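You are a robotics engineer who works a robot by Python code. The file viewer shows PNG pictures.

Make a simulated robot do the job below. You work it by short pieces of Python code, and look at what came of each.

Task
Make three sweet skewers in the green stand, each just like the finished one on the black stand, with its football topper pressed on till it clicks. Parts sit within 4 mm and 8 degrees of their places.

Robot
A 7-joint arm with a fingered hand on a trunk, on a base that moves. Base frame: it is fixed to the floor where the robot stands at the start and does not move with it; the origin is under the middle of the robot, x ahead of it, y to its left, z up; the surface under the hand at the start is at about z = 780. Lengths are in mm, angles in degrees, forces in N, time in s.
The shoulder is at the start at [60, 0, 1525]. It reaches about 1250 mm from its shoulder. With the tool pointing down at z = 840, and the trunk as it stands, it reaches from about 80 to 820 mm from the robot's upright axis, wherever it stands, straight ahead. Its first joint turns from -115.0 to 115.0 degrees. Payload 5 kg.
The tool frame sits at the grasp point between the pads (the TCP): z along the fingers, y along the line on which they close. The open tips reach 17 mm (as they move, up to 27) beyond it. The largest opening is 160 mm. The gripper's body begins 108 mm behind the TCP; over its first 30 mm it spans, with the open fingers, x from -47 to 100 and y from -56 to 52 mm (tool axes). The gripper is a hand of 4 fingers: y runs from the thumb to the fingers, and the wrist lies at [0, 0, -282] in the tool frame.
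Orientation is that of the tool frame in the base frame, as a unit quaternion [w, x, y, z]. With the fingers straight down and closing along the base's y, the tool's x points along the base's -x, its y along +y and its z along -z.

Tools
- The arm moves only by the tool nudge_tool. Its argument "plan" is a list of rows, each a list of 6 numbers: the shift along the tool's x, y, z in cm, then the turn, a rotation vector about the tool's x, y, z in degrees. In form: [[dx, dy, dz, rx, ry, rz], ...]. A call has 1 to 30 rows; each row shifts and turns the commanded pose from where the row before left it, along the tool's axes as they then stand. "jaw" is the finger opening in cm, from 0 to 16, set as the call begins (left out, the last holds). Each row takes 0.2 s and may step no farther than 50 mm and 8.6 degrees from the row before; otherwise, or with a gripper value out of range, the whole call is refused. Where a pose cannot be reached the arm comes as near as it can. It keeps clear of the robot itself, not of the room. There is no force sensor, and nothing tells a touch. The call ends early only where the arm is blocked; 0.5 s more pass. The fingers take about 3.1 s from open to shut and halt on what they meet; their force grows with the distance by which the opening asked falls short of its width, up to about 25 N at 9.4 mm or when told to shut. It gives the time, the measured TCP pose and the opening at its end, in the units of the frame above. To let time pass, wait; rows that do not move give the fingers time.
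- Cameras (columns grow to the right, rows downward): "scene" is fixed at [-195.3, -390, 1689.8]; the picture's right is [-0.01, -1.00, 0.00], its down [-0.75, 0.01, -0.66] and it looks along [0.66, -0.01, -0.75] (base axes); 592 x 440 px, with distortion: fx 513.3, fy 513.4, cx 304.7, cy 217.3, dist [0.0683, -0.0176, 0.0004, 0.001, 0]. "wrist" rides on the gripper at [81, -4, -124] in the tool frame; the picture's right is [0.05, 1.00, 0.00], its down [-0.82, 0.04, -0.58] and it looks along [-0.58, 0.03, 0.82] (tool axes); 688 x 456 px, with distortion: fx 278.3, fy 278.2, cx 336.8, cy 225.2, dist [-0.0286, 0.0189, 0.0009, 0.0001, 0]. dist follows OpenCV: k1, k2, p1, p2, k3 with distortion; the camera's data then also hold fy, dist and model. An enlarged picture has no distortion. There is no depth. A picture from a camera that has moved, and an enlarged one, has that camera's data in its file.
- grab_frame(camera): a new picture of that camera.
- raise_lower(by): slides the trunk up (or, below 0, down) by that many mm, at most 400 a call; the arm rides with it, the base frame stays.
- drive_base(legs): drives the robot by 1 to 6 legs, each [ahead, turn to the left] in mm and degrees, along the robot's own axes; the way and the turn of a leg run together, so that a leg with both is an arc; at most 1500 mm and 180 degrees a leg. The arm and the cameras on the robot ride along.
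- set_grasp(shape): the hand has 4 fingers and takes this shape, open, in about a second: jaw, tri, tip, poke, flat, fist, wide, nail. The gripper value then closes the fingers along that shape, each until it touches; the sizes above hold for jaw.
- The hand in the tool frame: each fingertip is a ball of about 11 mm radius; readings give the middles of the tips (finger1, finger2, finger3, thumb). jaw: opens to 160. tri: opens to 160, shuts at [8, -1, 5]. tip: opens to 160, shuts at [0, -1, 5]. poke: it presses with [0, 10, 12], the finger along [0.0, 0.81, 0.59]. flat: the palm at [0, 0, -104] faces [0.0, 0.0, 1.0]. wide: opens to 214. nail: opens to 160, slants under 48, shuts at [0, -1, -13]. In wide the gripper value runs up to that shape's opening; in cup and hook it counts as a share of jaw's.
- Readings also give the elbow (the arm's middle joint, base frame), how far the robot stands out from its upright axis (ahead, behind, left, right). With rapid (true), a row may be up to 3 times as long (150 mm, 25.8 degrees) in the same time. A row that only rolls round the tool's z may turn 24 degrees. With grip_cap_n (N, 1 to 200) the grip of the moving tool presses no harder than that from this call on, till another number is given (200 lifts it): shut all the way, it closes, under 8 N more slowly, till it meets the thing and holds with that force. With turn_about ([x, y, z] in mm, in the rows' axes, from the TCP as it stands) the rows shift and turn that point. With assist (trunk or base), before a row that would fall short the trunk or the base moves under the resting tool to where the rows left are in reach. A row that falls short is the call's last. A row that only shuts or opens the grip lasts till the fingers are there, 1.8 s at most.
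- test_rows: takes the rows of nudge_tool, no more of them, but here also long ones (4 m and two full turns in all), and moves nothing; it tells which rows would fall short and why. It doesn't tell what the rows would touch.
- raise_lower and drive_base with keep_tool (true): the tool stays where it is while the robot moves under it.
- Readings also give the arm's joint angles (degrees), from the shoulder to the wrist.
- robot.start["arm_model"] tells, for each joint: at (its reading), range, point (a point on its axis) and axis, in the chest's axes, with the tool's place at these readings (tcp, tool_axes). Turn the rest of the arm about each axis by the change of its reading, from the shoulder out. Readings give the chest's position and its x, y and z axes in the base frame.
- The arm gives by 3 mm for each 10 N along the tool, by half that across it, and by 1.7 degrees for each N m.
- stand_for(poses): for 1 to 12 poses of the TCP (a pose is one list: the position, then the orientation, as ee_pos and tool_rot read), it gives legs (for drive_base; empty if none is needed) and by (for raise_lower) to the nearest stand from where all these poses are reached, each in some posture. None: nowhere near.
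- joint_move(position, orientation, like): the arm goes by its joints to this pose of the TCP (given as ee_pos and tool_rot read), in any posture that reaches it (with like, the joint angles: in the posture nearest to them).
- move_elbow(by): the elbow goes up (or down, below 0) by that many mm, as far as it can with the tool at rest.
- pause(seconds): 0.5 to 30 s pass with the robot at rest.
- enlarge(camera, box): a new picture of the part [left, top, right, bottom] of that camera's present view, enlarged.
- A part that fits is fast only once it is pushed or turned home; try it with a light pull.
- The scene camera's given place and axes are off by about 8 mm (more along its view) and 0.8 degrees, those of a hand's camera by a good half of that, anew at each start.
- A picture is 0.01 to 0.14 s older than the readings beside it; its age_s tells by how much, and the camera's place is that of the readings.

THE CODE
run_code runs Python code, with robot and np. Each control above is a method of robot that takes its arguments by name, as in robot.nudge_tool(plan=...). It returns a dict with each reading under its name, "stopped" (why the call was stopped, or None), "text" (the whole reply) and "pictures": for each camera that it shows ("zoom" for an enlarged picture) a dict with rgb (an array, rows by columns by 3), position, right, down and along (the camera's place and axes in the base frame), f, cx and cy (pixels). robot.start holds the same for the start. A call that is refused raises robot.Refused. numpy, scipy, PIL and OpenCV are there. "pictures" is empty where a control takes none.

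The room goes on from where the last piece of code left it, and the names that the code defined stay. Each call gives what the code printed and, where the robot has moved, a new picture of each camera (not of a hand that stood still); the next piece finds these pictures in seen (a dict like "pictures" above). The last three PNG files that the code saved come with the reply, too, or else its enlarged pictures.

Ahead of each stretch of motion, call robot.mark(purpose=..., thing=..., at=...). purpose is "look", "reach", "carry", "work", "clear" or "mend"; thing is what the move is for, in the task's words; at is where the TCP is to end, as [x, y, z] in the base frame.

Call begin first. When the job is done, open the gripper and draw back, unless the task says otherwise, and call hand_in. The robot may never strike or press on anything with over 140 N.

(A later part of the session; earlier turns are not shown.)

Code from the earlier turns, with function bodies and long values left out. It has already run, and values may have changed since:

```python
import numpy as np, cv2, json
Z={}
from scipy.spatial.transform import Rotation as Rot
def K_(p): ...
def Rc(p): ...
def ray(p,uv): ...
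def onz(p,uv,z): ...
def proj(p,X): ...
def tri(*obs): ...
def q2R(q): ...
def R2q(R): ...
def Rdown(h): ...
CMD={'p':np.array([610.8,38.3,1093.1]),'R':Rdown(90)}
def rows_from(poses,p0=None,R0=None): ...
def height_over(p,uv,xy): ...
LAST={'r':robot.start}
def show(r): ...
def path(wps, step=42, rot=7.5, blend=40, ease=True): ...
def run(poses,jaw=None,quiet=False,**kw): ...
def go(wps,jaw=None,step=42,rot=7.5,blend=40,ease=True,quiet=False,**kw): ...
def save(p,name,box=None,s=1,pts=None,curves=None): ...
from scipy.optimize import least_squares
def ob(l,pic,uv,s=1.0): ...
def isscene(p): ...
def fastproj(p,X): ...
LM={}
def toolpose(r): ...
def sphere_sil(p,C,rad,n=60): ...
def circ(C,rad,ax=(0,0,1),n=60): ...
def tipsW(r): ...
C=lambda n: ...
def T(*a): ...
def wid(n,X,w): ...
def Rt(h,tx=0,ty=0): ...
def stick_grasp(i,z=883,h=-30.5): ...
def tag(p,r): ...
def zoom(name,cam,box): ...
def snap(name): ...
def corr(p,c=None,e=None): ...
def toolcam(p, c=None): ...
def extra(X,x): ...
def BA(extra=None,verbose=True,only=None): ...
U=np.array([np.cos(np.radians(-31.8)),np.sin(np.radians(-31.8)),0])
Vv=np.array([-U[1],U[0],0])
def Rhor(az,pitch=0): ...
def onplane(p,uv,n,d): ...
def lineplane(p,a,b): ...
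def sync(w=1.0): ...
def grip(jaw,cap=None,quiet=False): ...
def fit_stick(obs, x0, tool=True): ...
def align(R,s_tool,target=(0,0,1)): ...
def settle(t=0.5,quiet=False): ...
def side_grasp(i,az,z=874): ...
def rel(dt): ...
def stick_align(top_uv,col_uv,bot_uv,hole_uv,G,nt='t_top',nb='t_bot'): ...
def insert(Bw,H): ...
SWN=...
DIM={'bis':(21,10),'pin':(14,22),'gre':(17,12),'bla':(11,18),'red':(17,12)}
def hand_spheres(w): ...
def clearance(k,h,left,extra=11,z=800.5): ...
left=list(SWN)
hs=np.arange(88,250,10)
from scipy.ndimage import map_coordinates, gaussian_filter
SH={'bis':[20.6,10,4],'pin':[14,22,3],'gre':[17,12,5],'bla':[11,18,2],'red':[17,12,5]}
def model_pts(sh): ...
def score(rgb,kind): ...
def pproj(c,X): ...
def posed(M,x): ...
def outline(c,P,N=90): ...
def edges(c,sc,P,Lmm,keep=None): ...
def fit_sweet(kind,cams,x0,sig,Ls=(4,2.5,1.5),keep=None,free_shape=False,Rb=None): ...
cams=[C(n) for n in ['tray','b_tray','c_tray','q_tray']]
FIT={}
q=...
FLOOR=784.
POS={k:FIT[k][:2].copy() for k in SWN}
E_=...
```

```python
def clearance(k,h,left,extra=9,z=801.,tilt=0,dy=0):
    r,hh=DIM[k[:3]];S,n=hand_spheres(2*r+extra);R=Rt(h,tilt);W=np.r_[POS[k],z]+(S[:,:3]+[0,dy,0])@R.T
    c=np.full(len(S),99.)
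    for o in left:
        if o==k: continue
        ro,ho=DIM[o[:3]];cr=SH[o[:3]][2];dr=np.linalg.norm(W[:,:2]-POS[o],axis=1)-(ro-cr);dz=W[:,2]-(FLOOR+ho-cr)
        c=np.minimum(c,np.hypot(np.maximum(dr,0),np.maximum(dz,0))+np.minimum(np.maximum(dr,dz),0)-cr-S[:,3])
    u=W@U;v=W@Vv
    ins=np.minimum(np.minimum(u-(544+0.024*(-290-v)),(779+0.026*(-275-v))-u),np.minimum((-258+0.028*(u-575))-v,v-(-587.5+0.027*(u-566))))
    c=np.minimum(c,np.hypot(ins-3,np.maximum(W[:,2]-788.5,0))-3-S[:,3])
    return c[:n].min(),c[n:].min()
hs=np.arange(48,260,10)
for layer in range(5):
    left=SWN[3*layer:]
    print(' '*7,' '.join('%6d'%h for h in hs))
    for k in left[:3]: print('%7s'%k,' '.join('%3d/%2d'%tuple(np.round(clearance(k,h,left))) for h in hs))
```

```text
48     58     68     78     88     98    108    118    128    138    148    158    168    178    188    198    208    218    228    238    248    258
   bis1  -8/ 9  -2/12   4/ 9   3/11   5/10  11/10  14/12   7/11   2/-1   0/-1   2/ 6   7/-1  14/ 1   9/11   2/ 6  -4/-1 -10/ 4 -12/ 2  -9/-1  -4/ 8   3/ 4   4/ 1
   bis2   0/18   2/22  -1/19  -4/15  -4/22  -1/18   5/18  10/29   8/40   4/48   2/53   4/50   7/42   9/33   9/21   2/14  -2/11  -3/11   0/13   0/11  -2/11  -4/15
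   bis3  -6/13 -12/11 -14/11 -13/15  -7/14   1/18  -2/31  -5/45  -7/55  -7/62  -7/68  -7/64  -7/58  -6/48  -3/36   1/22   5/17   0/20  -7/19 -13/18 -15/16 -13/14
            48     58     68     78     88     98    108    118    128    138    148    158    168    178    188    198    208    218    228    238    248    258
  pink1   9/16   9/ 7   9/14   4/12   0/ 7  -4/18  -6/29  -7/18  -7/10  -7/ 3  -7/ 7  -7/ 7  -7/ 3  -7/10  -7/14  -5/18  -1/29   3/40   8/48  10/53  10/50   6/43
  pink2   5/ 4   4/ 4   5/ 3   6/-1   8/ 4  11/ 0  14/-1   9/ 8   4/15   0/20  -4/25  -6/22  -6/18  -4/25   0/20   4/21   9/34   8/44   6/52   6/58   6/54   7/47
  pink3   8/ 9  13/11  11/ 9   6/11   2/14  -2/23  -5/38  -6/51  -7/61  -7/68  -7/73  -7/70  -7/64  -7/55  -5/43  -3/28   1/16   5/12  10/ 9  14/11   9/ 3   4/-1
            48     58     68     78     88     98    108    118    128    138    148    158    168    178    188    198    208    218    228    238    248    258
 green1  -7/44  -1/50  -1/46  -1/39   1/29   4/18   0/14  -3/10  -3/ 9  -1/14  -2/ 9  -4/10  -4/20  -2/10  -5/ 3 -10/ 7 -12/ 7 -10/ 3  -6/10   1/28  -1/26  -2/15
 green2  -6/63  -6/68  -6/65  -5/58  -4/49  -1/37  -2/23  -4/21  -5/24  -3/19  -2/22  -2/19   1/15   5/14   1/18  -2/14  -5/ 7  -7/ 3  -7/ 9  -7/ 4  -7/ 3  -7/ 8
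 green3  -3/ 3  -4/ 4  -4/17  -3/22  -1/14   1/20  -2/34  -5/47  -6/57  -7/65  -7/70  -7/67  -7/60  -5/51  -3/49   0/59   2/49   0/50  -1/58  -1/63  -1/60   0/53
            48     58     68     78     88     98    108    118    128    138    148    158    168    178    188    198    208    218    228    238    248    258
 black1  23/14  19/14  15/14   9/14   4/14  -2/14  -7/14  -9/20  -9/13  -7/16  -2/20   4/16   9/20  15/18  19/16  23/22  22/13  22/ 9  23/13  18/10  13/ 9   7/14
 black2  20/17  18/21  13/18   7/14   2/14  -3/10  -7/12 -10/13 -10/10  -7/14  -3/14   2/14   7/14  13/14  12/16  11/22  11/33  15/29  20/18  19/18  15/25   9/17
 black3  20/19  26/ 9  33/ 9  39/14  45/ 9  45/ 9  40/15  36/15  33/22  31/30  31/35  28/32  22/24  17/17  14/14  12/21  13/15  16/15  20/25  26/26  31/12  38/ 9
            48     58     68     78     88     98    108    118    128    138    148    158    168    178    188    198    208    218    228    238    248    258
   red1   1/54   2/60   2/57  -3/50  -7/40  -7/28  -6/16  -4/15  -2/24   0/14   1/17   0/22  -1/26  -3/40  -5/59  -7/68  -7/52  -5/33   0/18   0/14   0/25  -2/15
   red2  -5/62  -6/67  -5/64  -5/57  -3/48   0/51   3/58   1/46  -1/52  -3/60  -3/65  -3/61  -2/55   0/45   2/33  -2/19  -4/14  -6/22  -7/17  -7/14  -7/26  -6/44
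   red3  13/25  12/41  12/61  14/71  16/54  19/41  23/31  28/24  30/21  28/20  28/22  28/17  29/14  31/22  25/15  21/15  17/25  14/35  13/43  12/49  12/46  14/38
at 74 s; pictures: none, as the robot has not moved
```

```python
def Rmid(Ra,Rb,f): return Rot.from_rotvec(f*Rot.from_matrix(Rb@Ra.T).as_rotvec()).as_matrix()@Ra
p0=CMD['p'].copy();R0=CMD['R'];pb=p0-R0[:,2]*55+[0,0,25]
Rg=Rdown(110);Pg=np.r_[POS['bis1'],850.]
print(np.degrees(Rot.from_matrix(Rg@R0.T).as_rotvec()))
seq=[(pb,R0),([470,-380,940],Rmid(R0,Rg,0.6)),(Pg+[0,20,50],Rg),(Pg,Rg)]
print(robot.test_rows(plan=rows_from(seq))['text'])
HT=160
for k,h in [('bis1',110),('pink1',68),('red1',63),('pink3',65),('bis3',208)]:
    s2=seq+[([*POS[k],850],Rdown(h)),([*POS[k],801],Rdown(h)),([*POS[k],900],Rdown(h)),([*LM['G1'][:2],990],Rdown(HT)),([*LM['G1'][:2],870],Rdown(HT))]
    print(k,robot.test_rows(plan=rows_from(s2))['text'].split('\n')[0])
```

```text
[108.21  -6.9  -99.32]
every row is in reach
fingertips at the last pose, as now bent (base frame): [[305.0, -645.0, 852.0], [367.0, -725.0, 863.0], [362.0, -625.0, 852.0], [375.0, -747.0, 865.0]]
bis1 every row is in reach
pink1 would fall short: row 5, 6, 7, 8 (row 5: joint 7 at its end (1 is at the shoulder); short by 54.0 mm and 21.0 degrees; another posture of the arm reaches the last pose; with assist the robot looks for a place from which the rows are in reach)
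red1 would fall short: row 5, 6, 7, 8 (row 5: joint 7 at its end (1 is at the shoulder); short by 65.0 mm and 23.0 degrees; another posture of the arm reaches the last pose; with assist the robot looks for a place from which the rows are in reach)
pink3 every row is in reach
bis3 every row is in reach
at 74 s; pictures: scene, wrist
```

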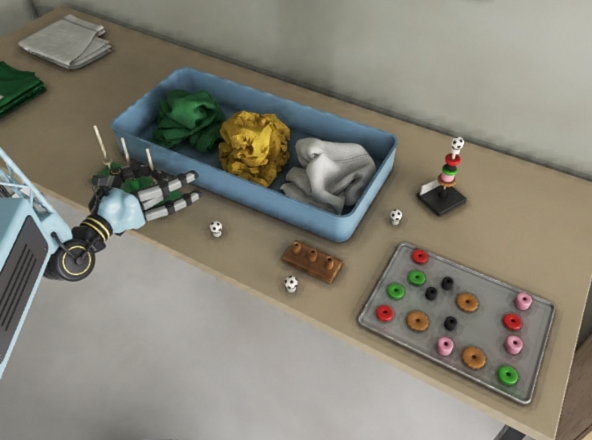

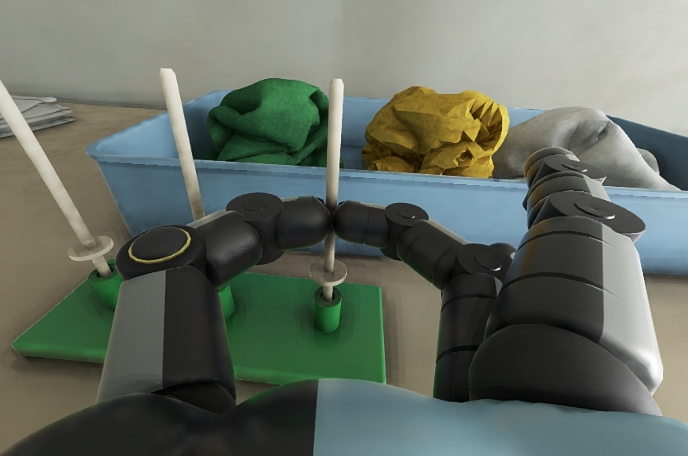

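```python
robot.mark(purpose='clear',thing='third stick',at=pb.tolist())
r=grip(20,quiet=True)
r=go([(pb,R0)],step=25,quiet=True)
zoom('x_sticks','wrist',[40,60,400,340])
robot.mark(purpose='reach',thing='first biscuit',at=[*POS['bis1'].tolist(),801])
r=robot.set_grasp(shape='tip');LAST['r']=r
ps=path([([470,-380,945],Rmid(R0,Rg,0.62)),(Pg+[5,30,55],Rg),(Pg,Rg)],step=45,rot=8.2,blend=60);print(len(ps))
r=run(ps+[ps[-1]]*2,jaw=52)
snap('y');zoom('y_w','wrist',[250,110,430,230]);
```

```text
22
t 83.1 pos [ 369.1 -735.7  848. ] err [ 1.29 -3.25 -2.  ] roterr [0.   0.   0.04] w 52.9 stop None
   tips [[30.1, 124.7, -15.5], [0.3, 35.8, 6.5], [-30.5, 122.6, -12.4], [0.1, -39.1, 4.3]] j [54.6, 79.1, -22.5, 68.1, 36.1, 39.4, 161.4] chest z 1408.2
at 83 s; pictures: scene, wrist, 183_zoom.png, 187_zoom.png
```

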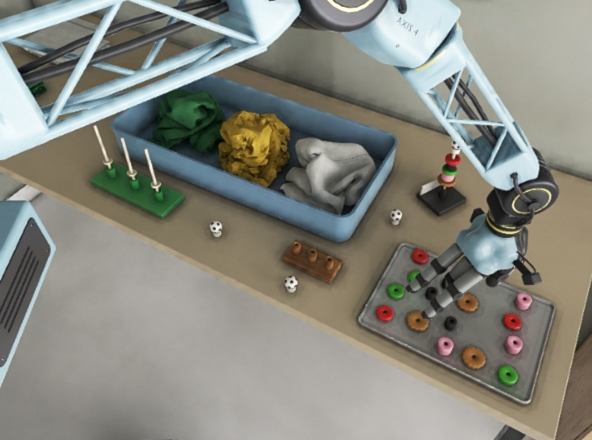

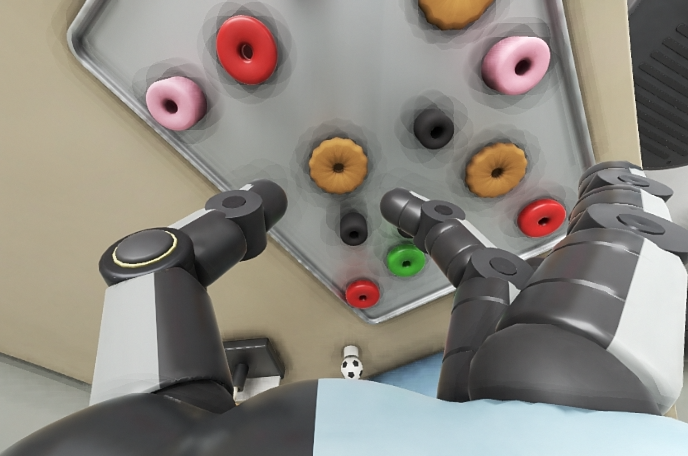

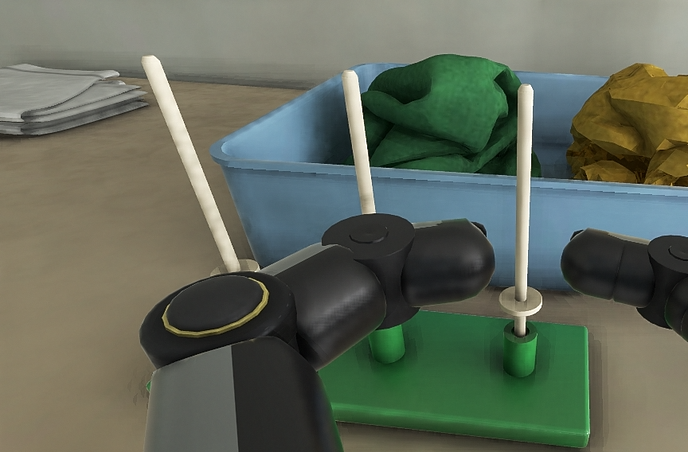

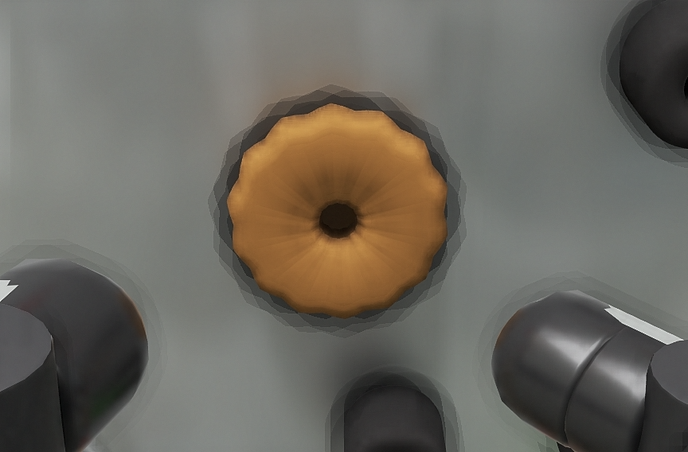

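```python
settle(quiet=False)
zoom('y_w','wrist',[250,110,430,230]);zoom('y_all','wrist',[120,0,600,320]);zoom('y_tips','scene',[82,115,172,182])
x,sh,ne,md,E=fit_sweet('bis',[C('y_w')],[*POS['bis1'],789,0,0],[5,5,.5,.01,.01]);print(x,x[:2]-POS['bis1'],ne,md)
for k in ['red3','pink1','pink3','black3','bis2','red2','red1','green1']:
    xx,sh,ne,md,E=fit_sweet(k[:3],[C('y_all')],[*POS[k],FLOOR+SH[k[:3]][1]/2,0,0],[5,5,.3,.01,.01]);print(k,xx[:2]-POS[k],ne,md)
for g in ['G1','G2','G3']: print(g,proj(C('y_tips'),[*LM[g][:2],943.6]),proj(C('x_sticks'),[*LM[g][:2],943.6]))
save(Z['y_tips'],'v1',s=1.5);
```

```text
t 83.6 pos [ 369.2 -735.6  847.9] err [ 1.39 -3.15 -2.1 ] roterr [0.   0.   0.04] w 52.9 stop None
   tips [[30.1, 124.7, -15.5], [0.3, 35.8, 6.5], [-30.5, 122.6, -12.4], [0.1, -39.1, 4.3]] j [54.6, 79.1, -22.5, 68.2, 36.1, 39.4, 161.4] chest z 1408.2
[ 367.64 -733.99  791.47    0.      0.  ] [-0.17 -1.54] [90] 0.2382826904597571
red3 [ 1.  -0.7] [90] 0.06111407097573844
pink1 [-0.09  0.09] [81] 0.06790098688970755
pink3 [ 1.2  -2.38] [82] 0.06919586644237055
black3 [ 0.53 -2.76] [75] 0.13595810097630542
bis2 [ 0.67 -2.58] [90] 0.23957598944659894
red2 [ 0.4  -4.17] [90] 0.1405431702233934
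red1 [-4.25 -4.43] [90] 0.08894544423621913
green1 [ 0.92 -1.71] [90] 0.09361115947727697
G1 [84.58 82.68] [150.79  58.45]
G2 [246.44 156.41] [339.14  72.67]
G3 [415.54 233.52] [534.79  87.45]
at 84 s; pictures: scene, wrist, v1.png
```

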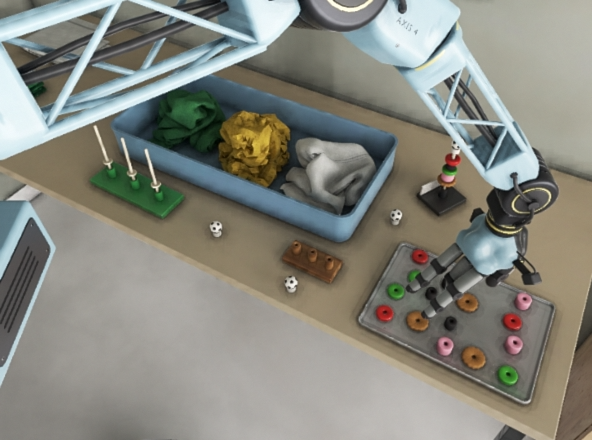

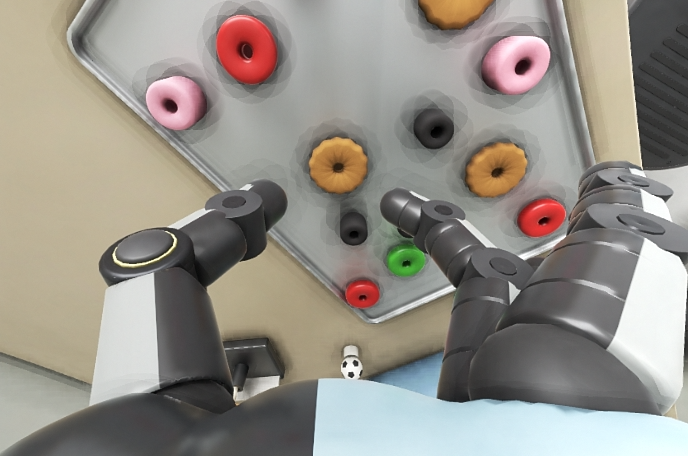

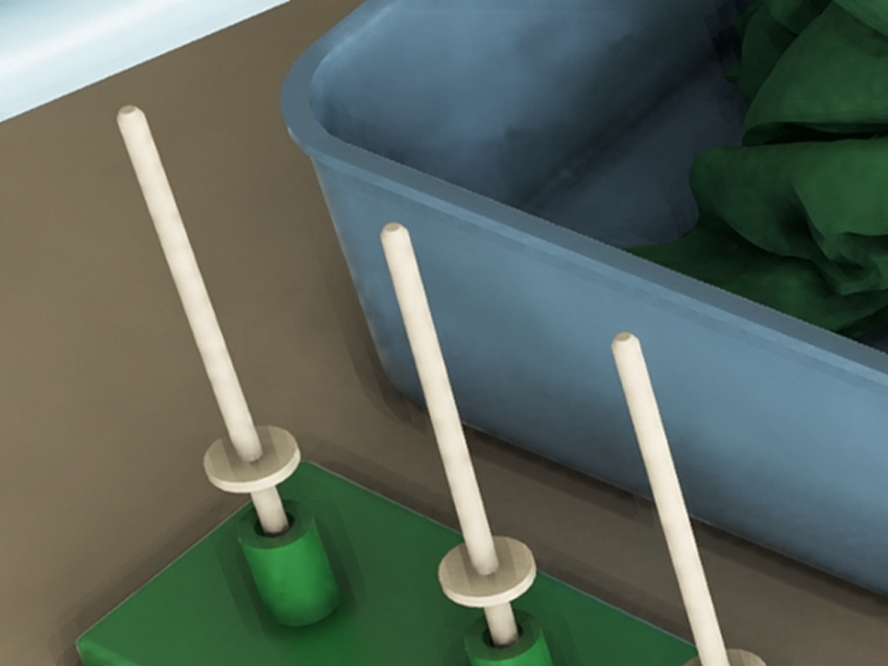

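```python
ZC={'bis':789.,'pin':795.5,'gre':789.8,'bla':793.7,'red':789.8}
def view_offset(pic,keys,rot=True,verbose=True):
    c=C(pic);O=[]
    for k in keys:
        P=np.r_[POS[k],ZC[k[:3]]];uv=pproj(c,P[None])[0];H,W=c['rgb'].shape[:2]
        if not(15<uv[0]<W-15 and 15<uv[1]<H-15): continue
        xx,sh,ne,md,E=fit_sweet(k[:3],[c],[*P,0,0],[6,6,.01,.01,.01],Ls=(6,3,1.5))
        if ne[0]>60 and md<0.3: O.append((k,P,pproj(c,xx[None,:3])[0]))
    def res(e):
        cc=corr(Z[pic] if isinstance(pic,str) else pic,e=e)
        return np.r_[np.ravel([(pproj(cc,P[None])[0]-uv)/c['f']*((P-c['position'])@c['along'])/0.5 for k,P,uv in O]),e[:3]/4,e[3:]/(0.15 if rot else 0.001)]
    s=least_squares(res,np.zeros(6),loss='soft_l1')
    if verbose: print([o[0] for o in O],'true minus read',s.x,'res',(s.fun[:-6]*.5).round(1))
    return s.x
e=view_offset('y_all',['bis1','red3','pink1','pink3','black3','bis2','red2','red1','green1','black1'])
c=corr(Z['y_all'],e=e);save(c,'v1',s=1.5,curves=[np.r_[(q:=outline(c,posed(model_pts(SH[k[:3]]),[*POS[k],ZC[k[:3]],0,0]))[0]),q[:1]] for k in SWN]);
```

```text
['bis1', 'red3', 'pink1', 'pink3', 'black3', 'bis2', 'green1', 'black1'] true minus read [-1.05  1.18  0.49 -0.03  0.01  0.02] res [-0.   0.3 -0.2 -0.2 -0.2 -0.  -0.3  0.2  0.1  0.   0.   0.2  0.2 -0.2  0.5 -0.4]
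at 84 s; pictures: v1.png
```

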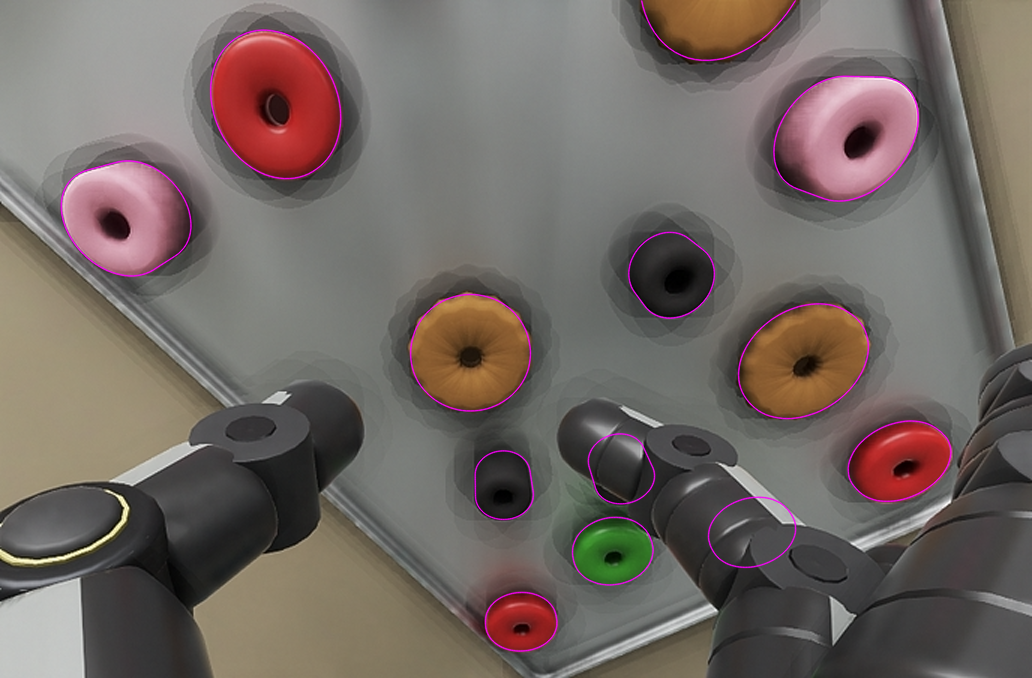

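```python
def true_tcp(e): return np.array(LAST['r']['ee_pos'])+e[:3]
R=CMD['R'];tgt=np.r_[POS['bis1'],801.0]+R[:,1]*1.0
d=tgt-true_tcp(e);print(d)
p0=CMD['p'].copy()
r=run([(p0+d*[min(1,f*1.6),min(1,f*1.6),f],R) for f in (0.2,0.5,0.78,0.94,1,1,1)])
zoom('z_w','wrist',[230,120,440,260]);zoom('z_all','wrist',[100,0,600,330])
e=view_offset('z_all',SWN);print(true_tcp(e)-tgt)
```

```text
[ -0.68   2.91 -47.39]
t 85.0 pos [ 369.9 -731.1  802.4] err [ 2.77 -1.56 -0.21] roterr [0.   0.   0.04] w 52.9 stop None
   tips [[30.1, 124.7, -15.5], [0.3, 35.8, 6.5], [-30.5, 122.6, -12.4], [0.1, -39.1, 4.3]] j [54.9, 83.5, -22.1, 64.9, 37.0, 38.2, 161.7] chest z 1408.2
['bis1', 'bis2', 'green1', 'black1', 'black3', 'red3'] true minus read [-0.19  1.11  0.35 -0.01  0.03  0.03] res [-0.1  0.4  0.   0.3  0.2 -0.1  0.3 -0.5 -0.2 -0.  -0.2 -0.1]
[2.24 1.53 1.75]
at 85 s; pictures: scene, wrist, 195_zoom.png, 196_zoom.png
```

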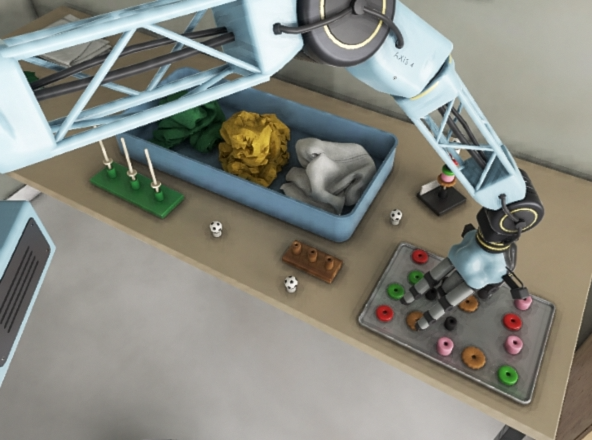

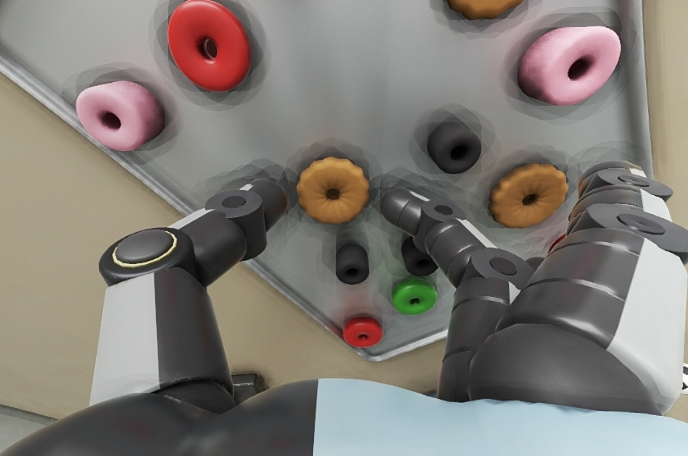

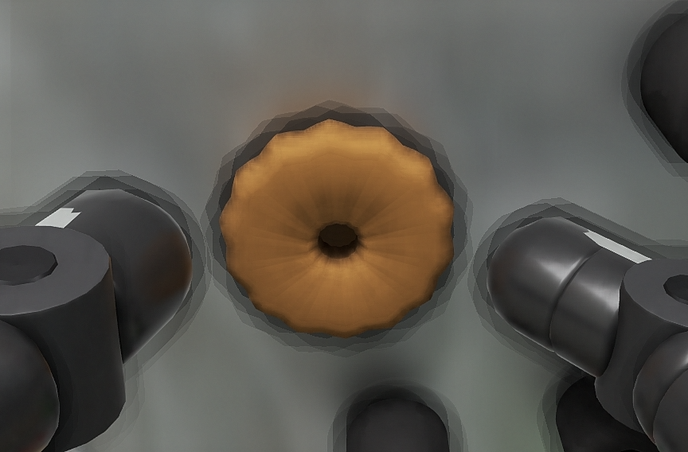

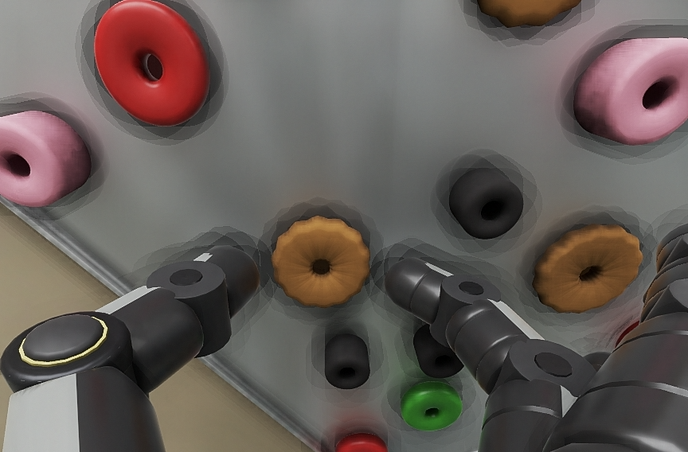

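```python
d=tgt-true_tcp(e);P=CMD['p']+d
r=run([(P,R)]*2)
r=grip(32,5)
zoom('aa_w','wrist',[230,120,440,260])
def inhand(kind,name,z0,x0=(0,-1),sig=(4,4,1.0,5,5),pic=True):
    tc=toolcam(Z[name]);x,sh,ne,md,E=fit_sweet(kind,[tc],[x0[0],x0[1],z0,0,0],sig,Ls=(5,2.5,1.5),keep=lambda a,n:True)
    if pic:
        Rr=Rot.from_rotvec(np.radians([x[3],x[4],0])).as_matrix();ax=Rr[:,2];h=SH[kind][1]
        q=outline(tc,posed(model_pts(SH[kind]),x))[0]
        save(tc,pic if isinstance(pic,str) else 'v1',curves=[np.r_[q,q[:1]],pproj(tc,circ(x[:3]-ax*(h/2-2.5),4,ax))],pts=None)
    print('in hand',x,ne,round(md,2));return x
x=inhand('bis','aa_w',12)
```

```text
t 85.5 pos [ 367.2 -732.4  802.4] err [ 2.31 -1.33  1.54] roterr [ 0.11  0.02 -0.08] w 53.0 stop None
   tips [[30.1, 124.7, -15.5], [0.3, 35.8, 6.5], [-30.5, 122.6, -12.4], [0.1, -39.1, 4.3]] j [55.2, 83.7, -22.1, 64.4, 36.9, 38.5, 161.7] chest z 1408.3
t 86.2 pos [ 367.5 -732.9  802.5] err [ 2.61 -1.83  1.64] roterr [-0.23 -0.04  0.28] w 41.7 stop None
   tips [[30.5, 124.9, -14.1], [0.5, 28.5, 5.4], [-29.9, 120.9, -10.8], [0.1, -32.8, 4.0]] j [55.2, 83.6, -22.1, 64.6, 37.0, 38.2, 161.5] chest z 1408.2
in hand [-0.14 -1.16 12.    0.19 -0.56] [81] 0.26
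at 86 s; pictures: scene, wrist, v1.png
```

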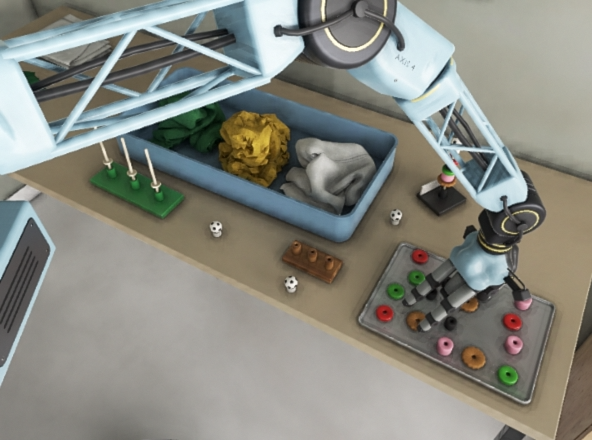

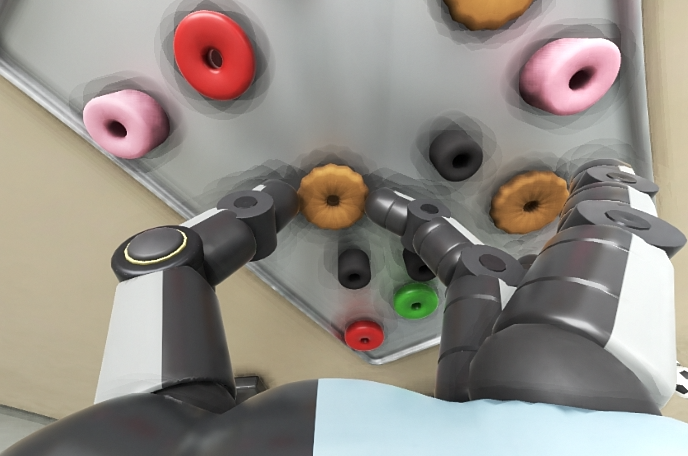

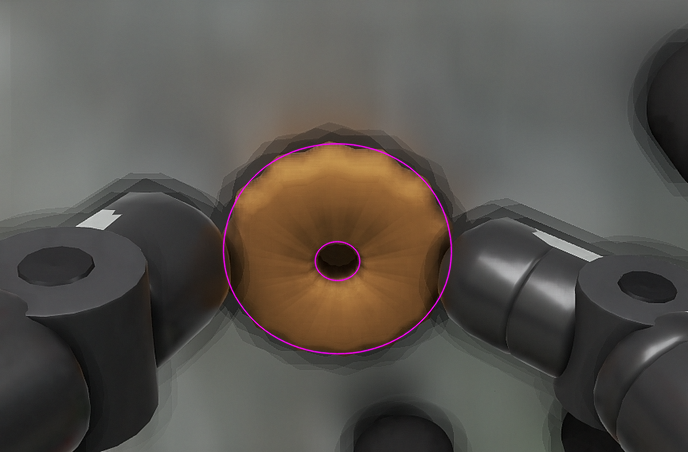

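```python
robot.mark(purpose='carry',thing='first biscuit',at=[*LM['G1'][:2].tolist(),870])
p0=CMD['p'].copy()
r=run([(p0+[0,0,z],R) for z in (6,14,23,32)])
zoom('ab_w','wrist',[230,120,440,260]);x=inhand('bis','ab_w',12)
```

```text
t 87.6 pos [ 368.1 -732.6  833.3] err [ 3.21 -1.53  0.44] roterr [-0.13  0.09  0.28] w 31.4 stop None
   tips [[29.7, 125.9, -15.1], [0.1, 25.9, 6.9], [-29.8, 122.9, -12.6], [0.2, -29.2, 3.4]] j [54.5, 80.4, -22.6, 67.6, 36.9, 38.8, 161.0] chest z 1408.2
in hand [ 10.67  -4.06  12.16 -53.16 -24.7 ] [30] 0.27
at 88 s; pictures: scene, wrist, v1.png
```

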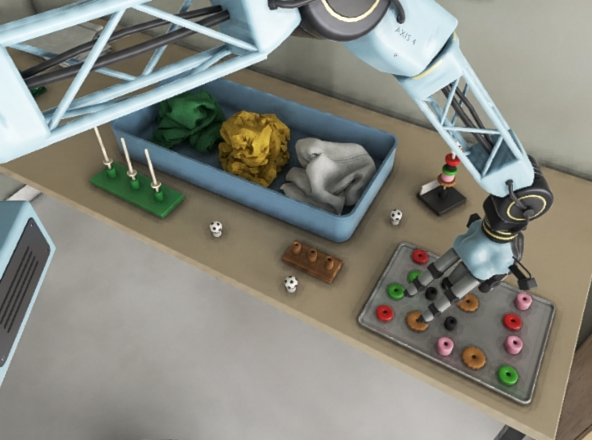

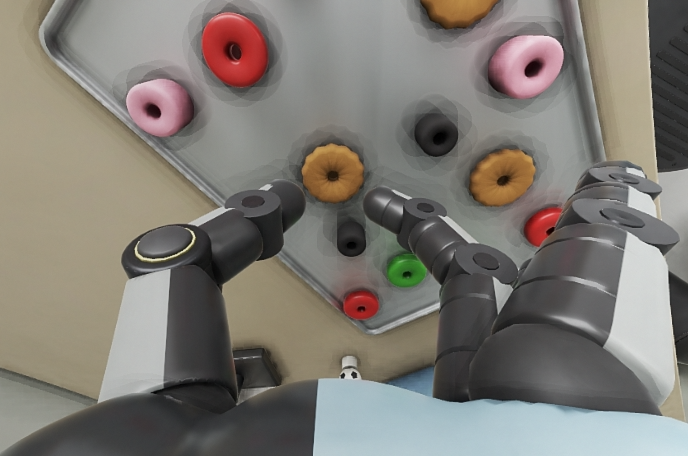

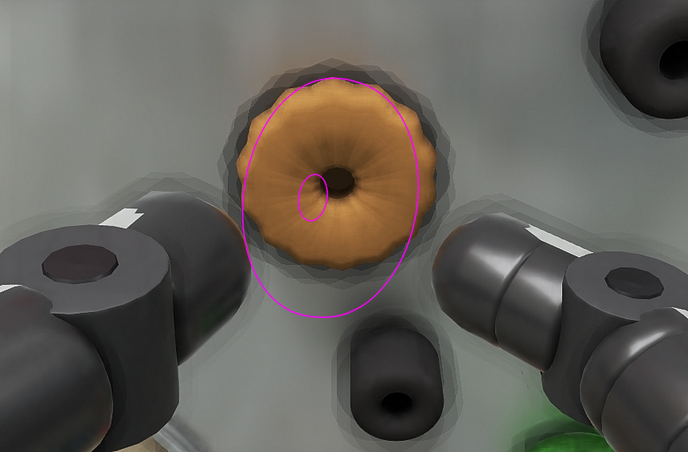

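```python
def hand_spheres(w,shape='tip'):
    S=[]
    def chain(pts):
        for a,b in zip(pts[:-1],pts[1:]):
            for t in np.linspace(0,1,6): S.append(np.array(a)*(1-t)+np.array(b)*t)
    if shape=='tip':
        chain([(0,w/2+10,6,11),(0,w/2+25,-13,13),(0,w/2+39,-50,14)]);chain([(0,-w/2-13,4,13),(0,-w/2-23,-15,15),(0,-w/2-46,-49,18)])
    else:
        chain([(0,w/2+10.5,-11.4,11),(0,w/2+34,-22,13),(0,w/2+53,-56,14)]);chain([(0,-w/2-13.4,-14,13),(0,-w/2-36,-19,15),(0,-w/2-60,-53,18)])
    n=len(S)
    for x in (-30,30): chain([(x,123,-14,11),(x,108,-35,13),(x,80,-65,14)])
    return np.array(S),n
def clearance(k,h,left,extra=9,z=None,tilt=0,dy=0,shape='tip'):
    if z is None: z=801. if shape=='tip' else 784.5
    r,hh=DIM[k[:3]];S,n=hand_spheres(2*r+extra,shape);R=Rt(h,tilt);W=np.r_[POS[k],z]+(S[:,:3]+[0,dy+1,0])@R.T
    c=np.full(len(S),99.)
    for o in left:
        if o==k: continue
        ro,ho=DIM[o[:3]];cr=SH[o[:3]][2];dr=np.linalg.norm(W[:,:2]-POS[o],axis=1)-(ro-cr);dz=W[:,2]-(FLOOR+ho-cr)
        c=np.minimum(c,np.hypot(np.maximum(dr,0),np.maximum(dz,0))+np.minimum(np.maximum(dr,dz),0)-cr-S[:,3])
    u=W@U;v=W@Vv
    ins=np.minimum(np.minimum(u-(544+0.024*(-290-v)),(779+0.026*(-275-v))-u),np.minimum((-258+0.028*(u-575))-v,v-(-587.5+0.027*(u-566))))
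    c=np.minimum(c,np.hypot(ins-3,np.maximum(W[:,2]-788.5,0))-3-S[:,3])
    return c[:n].min(),c[n:].min()
def table(keys,left,hs,**kw):
    print(' '*7,' '.join('%7d'%h for h in hs))
    for k in keys: print('%7s'%k,' '.join('%3d/%3d'%tuple(np.round(clearance(k,h,left,**kw))) for h in hs))
for hs in (np.arange(85,175,5),np.arange(175,275,5),np.arange(275,370,5)):
    table(['bis1','bis2','bis3'],SWN,hs,extra=6,shape='nail')
    table(['bis1'],[k for k in SWN if k not in('bis2','bis3')],hs,extra=6,shape='nail')
```

```text
85      90      95     100     105     110     115     120     125     130     135     140     145     150     155     160     165     170
   bis1  -5/ -2  -1/ -7   3/ -7   8/ -6  13/ -6   9/ -1   4/ -3  -1/ -6  -5/ -9  -8/-16  -8/-16  -8/ -8  -8/  1  -5/ -6  -1/-14   3/-17   8/-14  12/ -5
   bis2 -14/ 11 -14/ 10 -11/  7  -7/  3  -2/  0   3/  8   4/ 15   3/ 21   2/ 26  -2/ 31  -6/ 35 -10/ 38 -12/ 41 -12/ 43 -11/ 40  -8/ 38  -3/ 34   1/ 30
   bis3 -11/  1  -6/ -4  -5/  1  -8/  9  -9/ 17  -9/ 25  -7/ 31  -5/ 37  -5/ 42  -6/ 46  -6/ 50  -6/ 53  -6/ 55  -6/ 57  -6/ 55  -6/ 52  -6/ 49  -6/ 45
             85      90      95     100     105     110     115     120     125     130     135     140     145     150     155     160     165     170
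   bis1  -5/ -2  -1/ -7   3/ -7   8/ -3  13/  6   9/ 16   4/ 10  -1/  0  -5/ -9  -8/-16  -8/-16  -8/ -8  -8/  2  -5/ -3  -1/-14   3/-17   8/-14  12/ -5
            175     180     185     190     195     200     205     210     215     220     225     230     235     240     245     250     255     260     265     270
   bis1  12/ -4   8/ -6   4/ -6  -1/ -7  -5/-13  -9/-15 -13/ -8 -15/  0 -15/  0 -15/ -9 -15/-15 -13/-13  -9/ -6  -4/  3  -7/ -3 -10/ -9 -11/-11 -11/ -8  -8/ -4  -4/ -2
   bis2   2/ 25   3/ 20   2/ 13  -2/  6  -4/ -1  -6/ -4 -10/ -3 -12/ -6 -12/ -6 -12/ -6 -10/ -6  -7/ -2  -4/ -6  -7/ -6  -8/ -6  -8/ -6 -10/ -2 -10/  6 -10/  1 -10/ -6
   bis3  -5/ 41  -5/ 36  -4/ 30  -4/ 23  -7/ 16  -9/  7  -9/  2  -8/  5  -4/  7  -3/  8  -7/  9 -11/  3 -16/  4 -19/  6 -19/  4 -19/  1 -19/ -3 -18/ -4 -13/ -2  -8/  3
            175     180     185     190     195     200     205     210     215     220     225     230     235     240     245     250     255     260     265     270
   bis1  12/  5   8/  4   4/  2  -1/ -7  -5/-13  -9/-15 -13/ -8 -15/  0 -15/  0 -15/ -9 -15/-15 -13/-13  -9/ -6  -4/  3  -7/ -3 -10/ -9 -11/-11 -11/ -8  -8/ -4  -4/ -2
            275     280     285     290     295     300     305     310     315     320     325     330     335     340     345     350     355     360     365
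   bis1   0/ -5   5/-10  10/-10   6/ -6   1/ -3  -4/  1  -8/  7 -12/ 12 -13/ 16 -13/ 20 -12/ 23  -9/ 25  -5/ 23   0/ 20   5/ 16  10/ 12  14/  6  10/  1   6/ -4
   bis2  -7/ -6  -3/ -6   1/ -6   1/ -1  -1/ -3  -2/ -7  -3/-10  -3/ -6  -3/ -4  -6/  4  -8/ -3  -8/ -9  -7/ -9  -4/ -3  -3/  2  -3/  8  -2/  5  -2/  1   0/ -3
   bis3  -4/  2  -4/ -1  -5/ -4  -5/ -8  -5/ -8  -5/ -8  -5/ -2  -6/  1  -6/ -7  -6/ -8  -6/ -8  -6/ -6  -6/ -6  -6/ -6  -6/ -6  -6/ -3  -5/ -4  -5/ -6  -5/ -6
            275     280     285     290     295     300     305     310     315     320     325     330     335     340     345     350     355     360     365
   bis1   0/ -5   5/-10  10/-10   6/ -6   1/ -3  -4/  1  -8/  7 -12/ 12 -13/ 16 -13/ 20 -12/ 23  -9/ 25  -5/ 23   0/ 20   5/ 16  10/ 12  14/  6  10/  1   6/ -4
at 88 s; pictures: none, as the robot has not moved
```

```python
robot.mark(purpose='mend',thing='first biscuit',at=[*POS['bis1'].tolist(),802])
Pp=p0+[0,0,2.0]
r=run([(Pp+[0,0,z],R) for z in (26,20,12,6,2,0,0,0)],jaw=52)
r=run([(Pp,R)]*7,jaw=30,grip_cap_n=8)
zoom('ac_w','wrist',[230,120,440,260]);x=inhand('bis','ac_w',12)
```

```text
t 89.4 pos [ 368.3 -733.2  804.7] err [ 3.41 -2.13  1.84] roterr [-0.02  0.11  0.15] w 51.1 stop None
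   tips [[29.7, 125.9, -15.1], [0.1, 37.3, 6.9], [-30.9, 124.1, -13.8], [0.3, -39.0, 3.6]] j [54.9, 83.5, -22.4, 64.6, 37.3, 38.5, 161.5] chest z 1408.2
t 92.1 pos [ 368.3 -734.3  804.1] err [ 3.41 -3.23  1.24] roterr [-0.13  0.09  0.15] w 29.8 stop None
   tips [[30.2, 117.9, -8.2], [-0.3, 24.2, 5.8], [-30.5, 117.9, -10.4], [-0.5, -27.6, 3.6]] j [54.9, 83.5, -22.4, 64.7, 37.3, 38.4, 161.4] chest z 1408.2
in hand [ 1.66 -1.4  12.52  0.36  1.86] [68] 0.25
at 92 s; pictures: scene, wrist, v1.png
```

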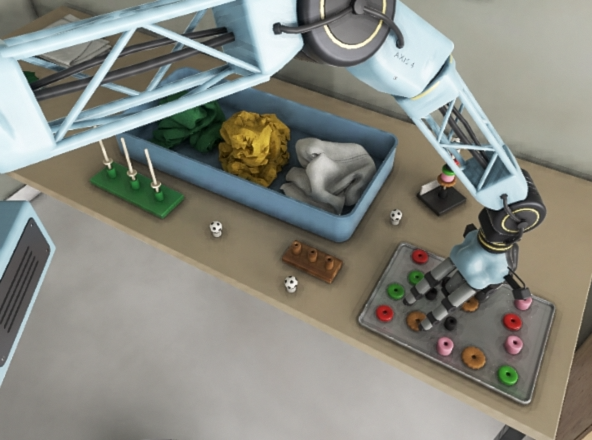

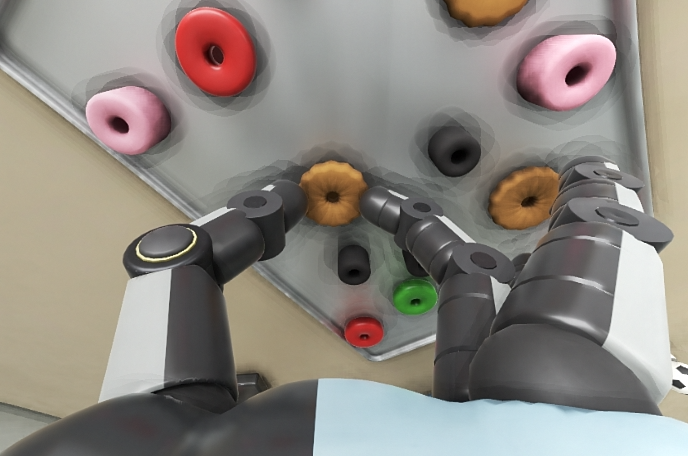

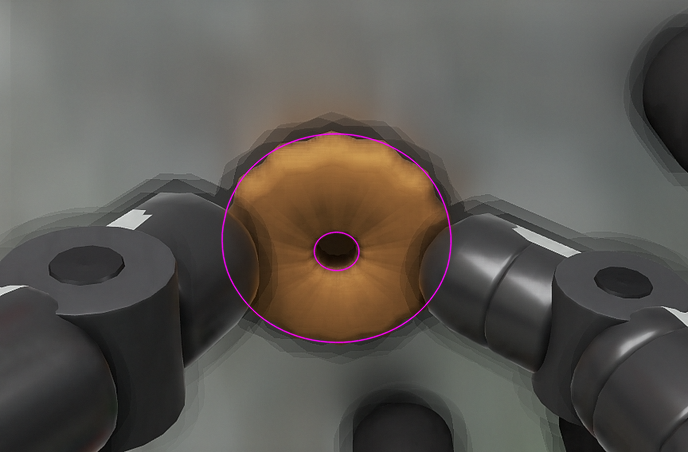

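```python
r=grip(50,quiet=True)
Pp=CMD['p']+[-1.2,1.0,-5.5]
r=run([(CMD['p']+(Pp-CMD['p'])*f,R) for f in (.4,.8,1,1,1)])
zoom('ad_w','wrist',[230,120,440,260]);zoom('ad_all','wrist',[100,0,600,330])
e=view_offset('ad_all',[k for k in SWN if k!='bis1']);print(true_tcp(e))
x=inhand('bis','ad_w',true_tcp(e)[2]-789,sig=(4,4,.1,.1,.1))
```

```text
t 94.8 pos [ 367.8 -732.5  803.3] err [ 4.11 -2.43  5.94] roterr [-0.11 -0.02  0.15] w 50.6 stop None
   tips [[29.6, 121.6, -11.9], [0.4, 35.0, 5.7], [-30.5, 124.2, -14.8], [0.0, -37.8, 4.4]] j [55.1, 83.7, -22.3, 64.5, 37.4, 38.4, 161.3] chest z 1408.3
['bis2', 'pink1', 'pink3', 'green1', 'black1', 'black3', 'red3'] true minus read [-0.79  0.18 -0.44 -0.03  0.04 -0.02] res [ 0.2  0.4 -0.4  0.1 -0.   0.4  0.1 -0.1  0.4 -0.7 -0.2 -0.1  0.  -0.1]
[ 367.01 -732.32  802.86]
in hand [ 0.01 -1.77 11.84 -0.   -0.  ] [90] 0.28
at 95 s; pictures: scene, wrist, v1.png
```

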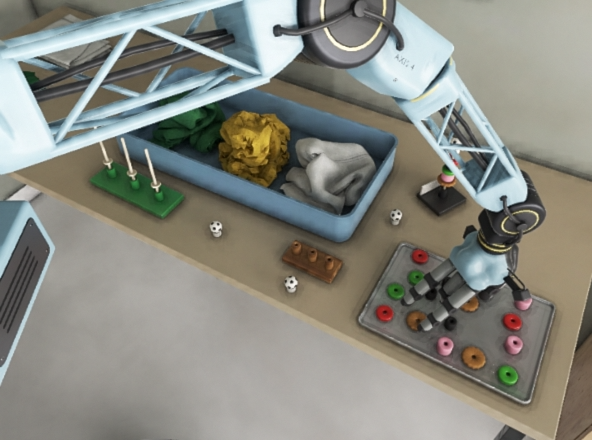

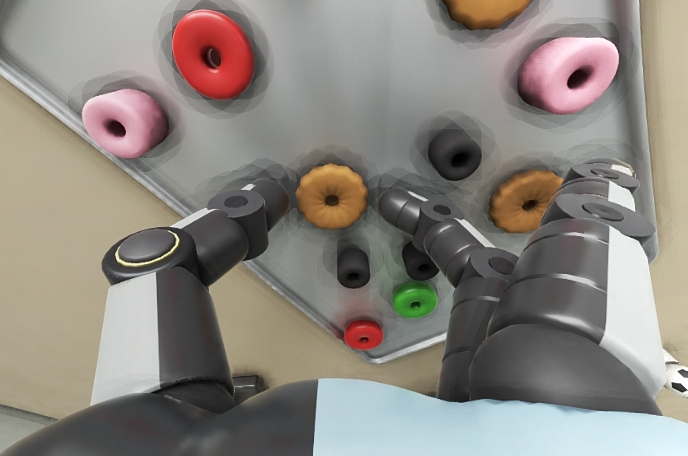

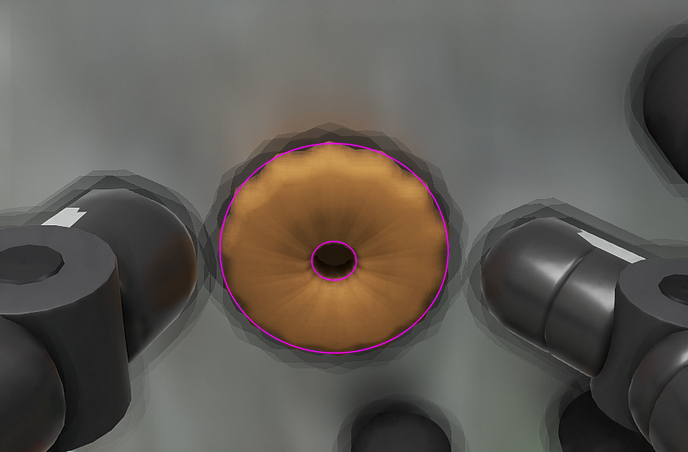

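```python
import itertools, functools
def hand_spheres(w,shape='tip'):
    S=[]
    def chain(pts):
        for a,b in zip(pts[:-1],pts[1:]):
            for t in np.linspace(0,1,6): S.append(np.array(a)*(1-t)+np.array(b)*t)
    if shape=='tip':
        chain([(0,w/2+10,6,11),(0,w/2+25,-13,12),(0,w/2+39,-50,13)]);chain([(0,-w/2-13,4,13),(0,-w/2-23,-15,14),(0,-w/2-46,-49,16)])
    else:
        chain([(0,w/2+10.5,-11.4,11),(0,w/2+34,-22,12),(0,w/2+53,-56,13)]);chain([(0,-w/2-13.4,-14,13),(0,-w/2-36,-19,14),(0,-w/2-60,-53,16)])
    n=len(S)
    for x in (-30,30): chain([(x,123,-14,11),(x,108,-35,12),(x,80,-65,13)])
    return np.array(S),n
HS=np.arange(90,302,3)
def pair_tables():
    TB={}
    for k in SWN:
        flat=k[:3] in('bis','gre','red')
        kw=dict(extra=6,shape='nail',z=785.5) if flat else dict(extra=9,shape='tip',z=803.5)
        base=np.array([clearance(k,h,[],**kw) for h in HS])
        TB[k]={'rim':base,**{o:np.array([clearance(k,h,[o],**kw) for h in HS]) for o in SWN if o!=k}}
    return TB
TB=pair_tables()
def best(k,left):
    c=TB[k]['rim']
    for o in left:
        if o!=k: c=np.minimum(c,TB[k][o])
    m=np.minimum(c[:,0],c[:,1]+1);i=int(np.argmax(np.minimum(m,6)-np.abs(HS-140)*0.004));return min(m[i],6),HS[i],c[i]
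@functools.lru_cache(None)
def solve(left):
    if not left: return 0,()
    cnt=[sum(1 for k in left if k[:3]==t) for t in('bis','pin','gre','bla','red')];B=(-1e9,())
    for k in left:
        i=('bis','pin','gre','bla','red').index(k[:3])
        if i>0 and cnt[i]<=cnt[i-1]: continue
        m,h,c=best(k,left);v,seq=solve(tuple(o for o in left if o!=k));v=v-np.exp(-m/2.5)
        if v>B[0]: B=(v,((k,int(h),tuple(c.round(1))),)+seq)
    return B
v,seq=solve(tuple(SWN));print(v)
for s_ in seq: print(s_[0],s_[1],np.array(s_[2]))
for k in SWN: print('alone',k,best(k,[])[1:], 'now',best(k,SWN)[1:])
```

```text
-3.141584440901212
bis2 114 [ 6.1 14. ]
bis1 114 [ 6.3 12.5]
pink1 222 [ 6.1 45.5]
pink2 126 [ 6.2 15.6]
green3 204 [ 1.3 47.7]
black1 162 [6.8 9. ]
green1 90 [ 7.1 17.3]
black3 123 [ 6.2 19.1]
bis3 210 [4.7 5.8]
pink3 219 [ 6.2 17.8]
red2 108 [ 1.6 50.9]
green2 141 [18.1  7.4]
black2 141 [48.4 15. ]
red1 150 [0.3 7.2]
red3 141 [14.7  9.6]
alone bis1 (np.int64(141), array([11.09,  9.81])) now (np.int64(111), array([9.18, 1.1 ]))
alone bis2 (np.int64(114), array([ 6.12, 14.01])) now (np.int64(114), array([ 6.12, 14.01]))
alone bis3 (np.int64(213), array([6.23, 7.23])) now (np.int64(219), array([-0.85,  9.13]))
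alone pink1 (np.int64(222), array([ 6.06, 45.49])) now (np.int64(222), array([ 6.06, 45.49]))
alone pink2 (np.int64(141), array([31.18, 22.74])) now (np.int64(126), array([ 6.17, 15.63]))
alone pink3 (np.int64(219), array([ 6.23, 17.78])) now (np.int64(213), array([ 3.74, 15.  ]))
alone green1 (np.int64(144), array([10.59,  8.31])) now (np.int64(99), array([1.05, 4.89]))
alone green2 (np.int64(141), array([18.14,  7.41])) now (np.int64(180), array([ 1.15, -0.37]))
alone green3 (np.int64(204), array([ 1.32, 47.68])) now (np.int64(204), array([ 1.32, 47.68]))
alone black1 (np.int64(141), array([18.76, 36.59])) now (np.int64(162), array([6.75, 8.98]))
alone black2 (np.int64(141), array([52.49, 15.02])) now (np.int64(258), array([ 6.9 , 17.97]))
alone black3 (np.int64(141), array([34.19, 32.76])) now (np.int64(123), array([ 6.21, 19.13]))
alone red1 (np.int64(150), array([0.33, 7.16])) now (np.int64(138), array([-0.16, -1.35]))
alone red2 (np.int64(108), array([ 1.61, 50.94])) now (np.int64(108), array([ 1.61, 50.94]))
alone red3 (np.int64(141), array([14.74,  9.64])) now (np.int64(204), array([10.06,  9.23]))
at 95 s; pictures: none, as the robot has not moved
```

```python
ERR=np.array([3.0,-2.0,0.5]) # measured minus commanded over the tray
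robot.mark(purpose='mend',thing='first biscuit',at=[*POS['bis2'].tolist(),786])
Ph=np.r_[POS['bis2'],835]-ERR;Rh=Rdown(114.5)
r=go([(CMD['p']+[0,0,38],R),((CMD['p']+Ph)/2+[0,0,22],Rmid(R,Rh,.5))],step=22,blend=15,quiet=True)
r=robot.set_grasp(shape='nail');LAST['r']=r
ps=path([(Ph,Rh)],step=8,ease=False);r=run(ps+[ps[-1]]*5,jaw=47)
snap('ae');zoom('ae_all','wrist',[90,0,600,330]);zoom('ae_w','wrist',[150,130,520,330])
e=view_offset('ae_all',SWN);print(true_tcp(e))
```

```text
t 100.5 pos [ 323.1 -624.4  835.3] err [ 0.82 -1.22  0.8 ] roterr [-0.2  -0.16 -0.01] w 48.2 stop None
   tips [[30.1, 122.9, -13.7], [-0.8, 33.5, -11.4], [-30.2, 124.0, -13.6], [0.2, -35.7, -12.8]] j [56.1, 71.1, -14.9, 90.9, 38.8, 23.1, 148.0] chest z 1407.0
['bis1', 'bis2', 'pink3', 'green1', 'green2', 'black3'] true minus read [ 0.69  0.77  0.63  0.06 -0.02  0.03] res [ 0.7 -0.1 -0.1  0.2 -0.4 -0.5  0.1  0.2 -0.1  0.2  0.1 -0. ]
[ 323.79 -623.63  835.93]
at 100 s; pictures: scene, wrist, 218_zoom.png, 219_zoom.png
```

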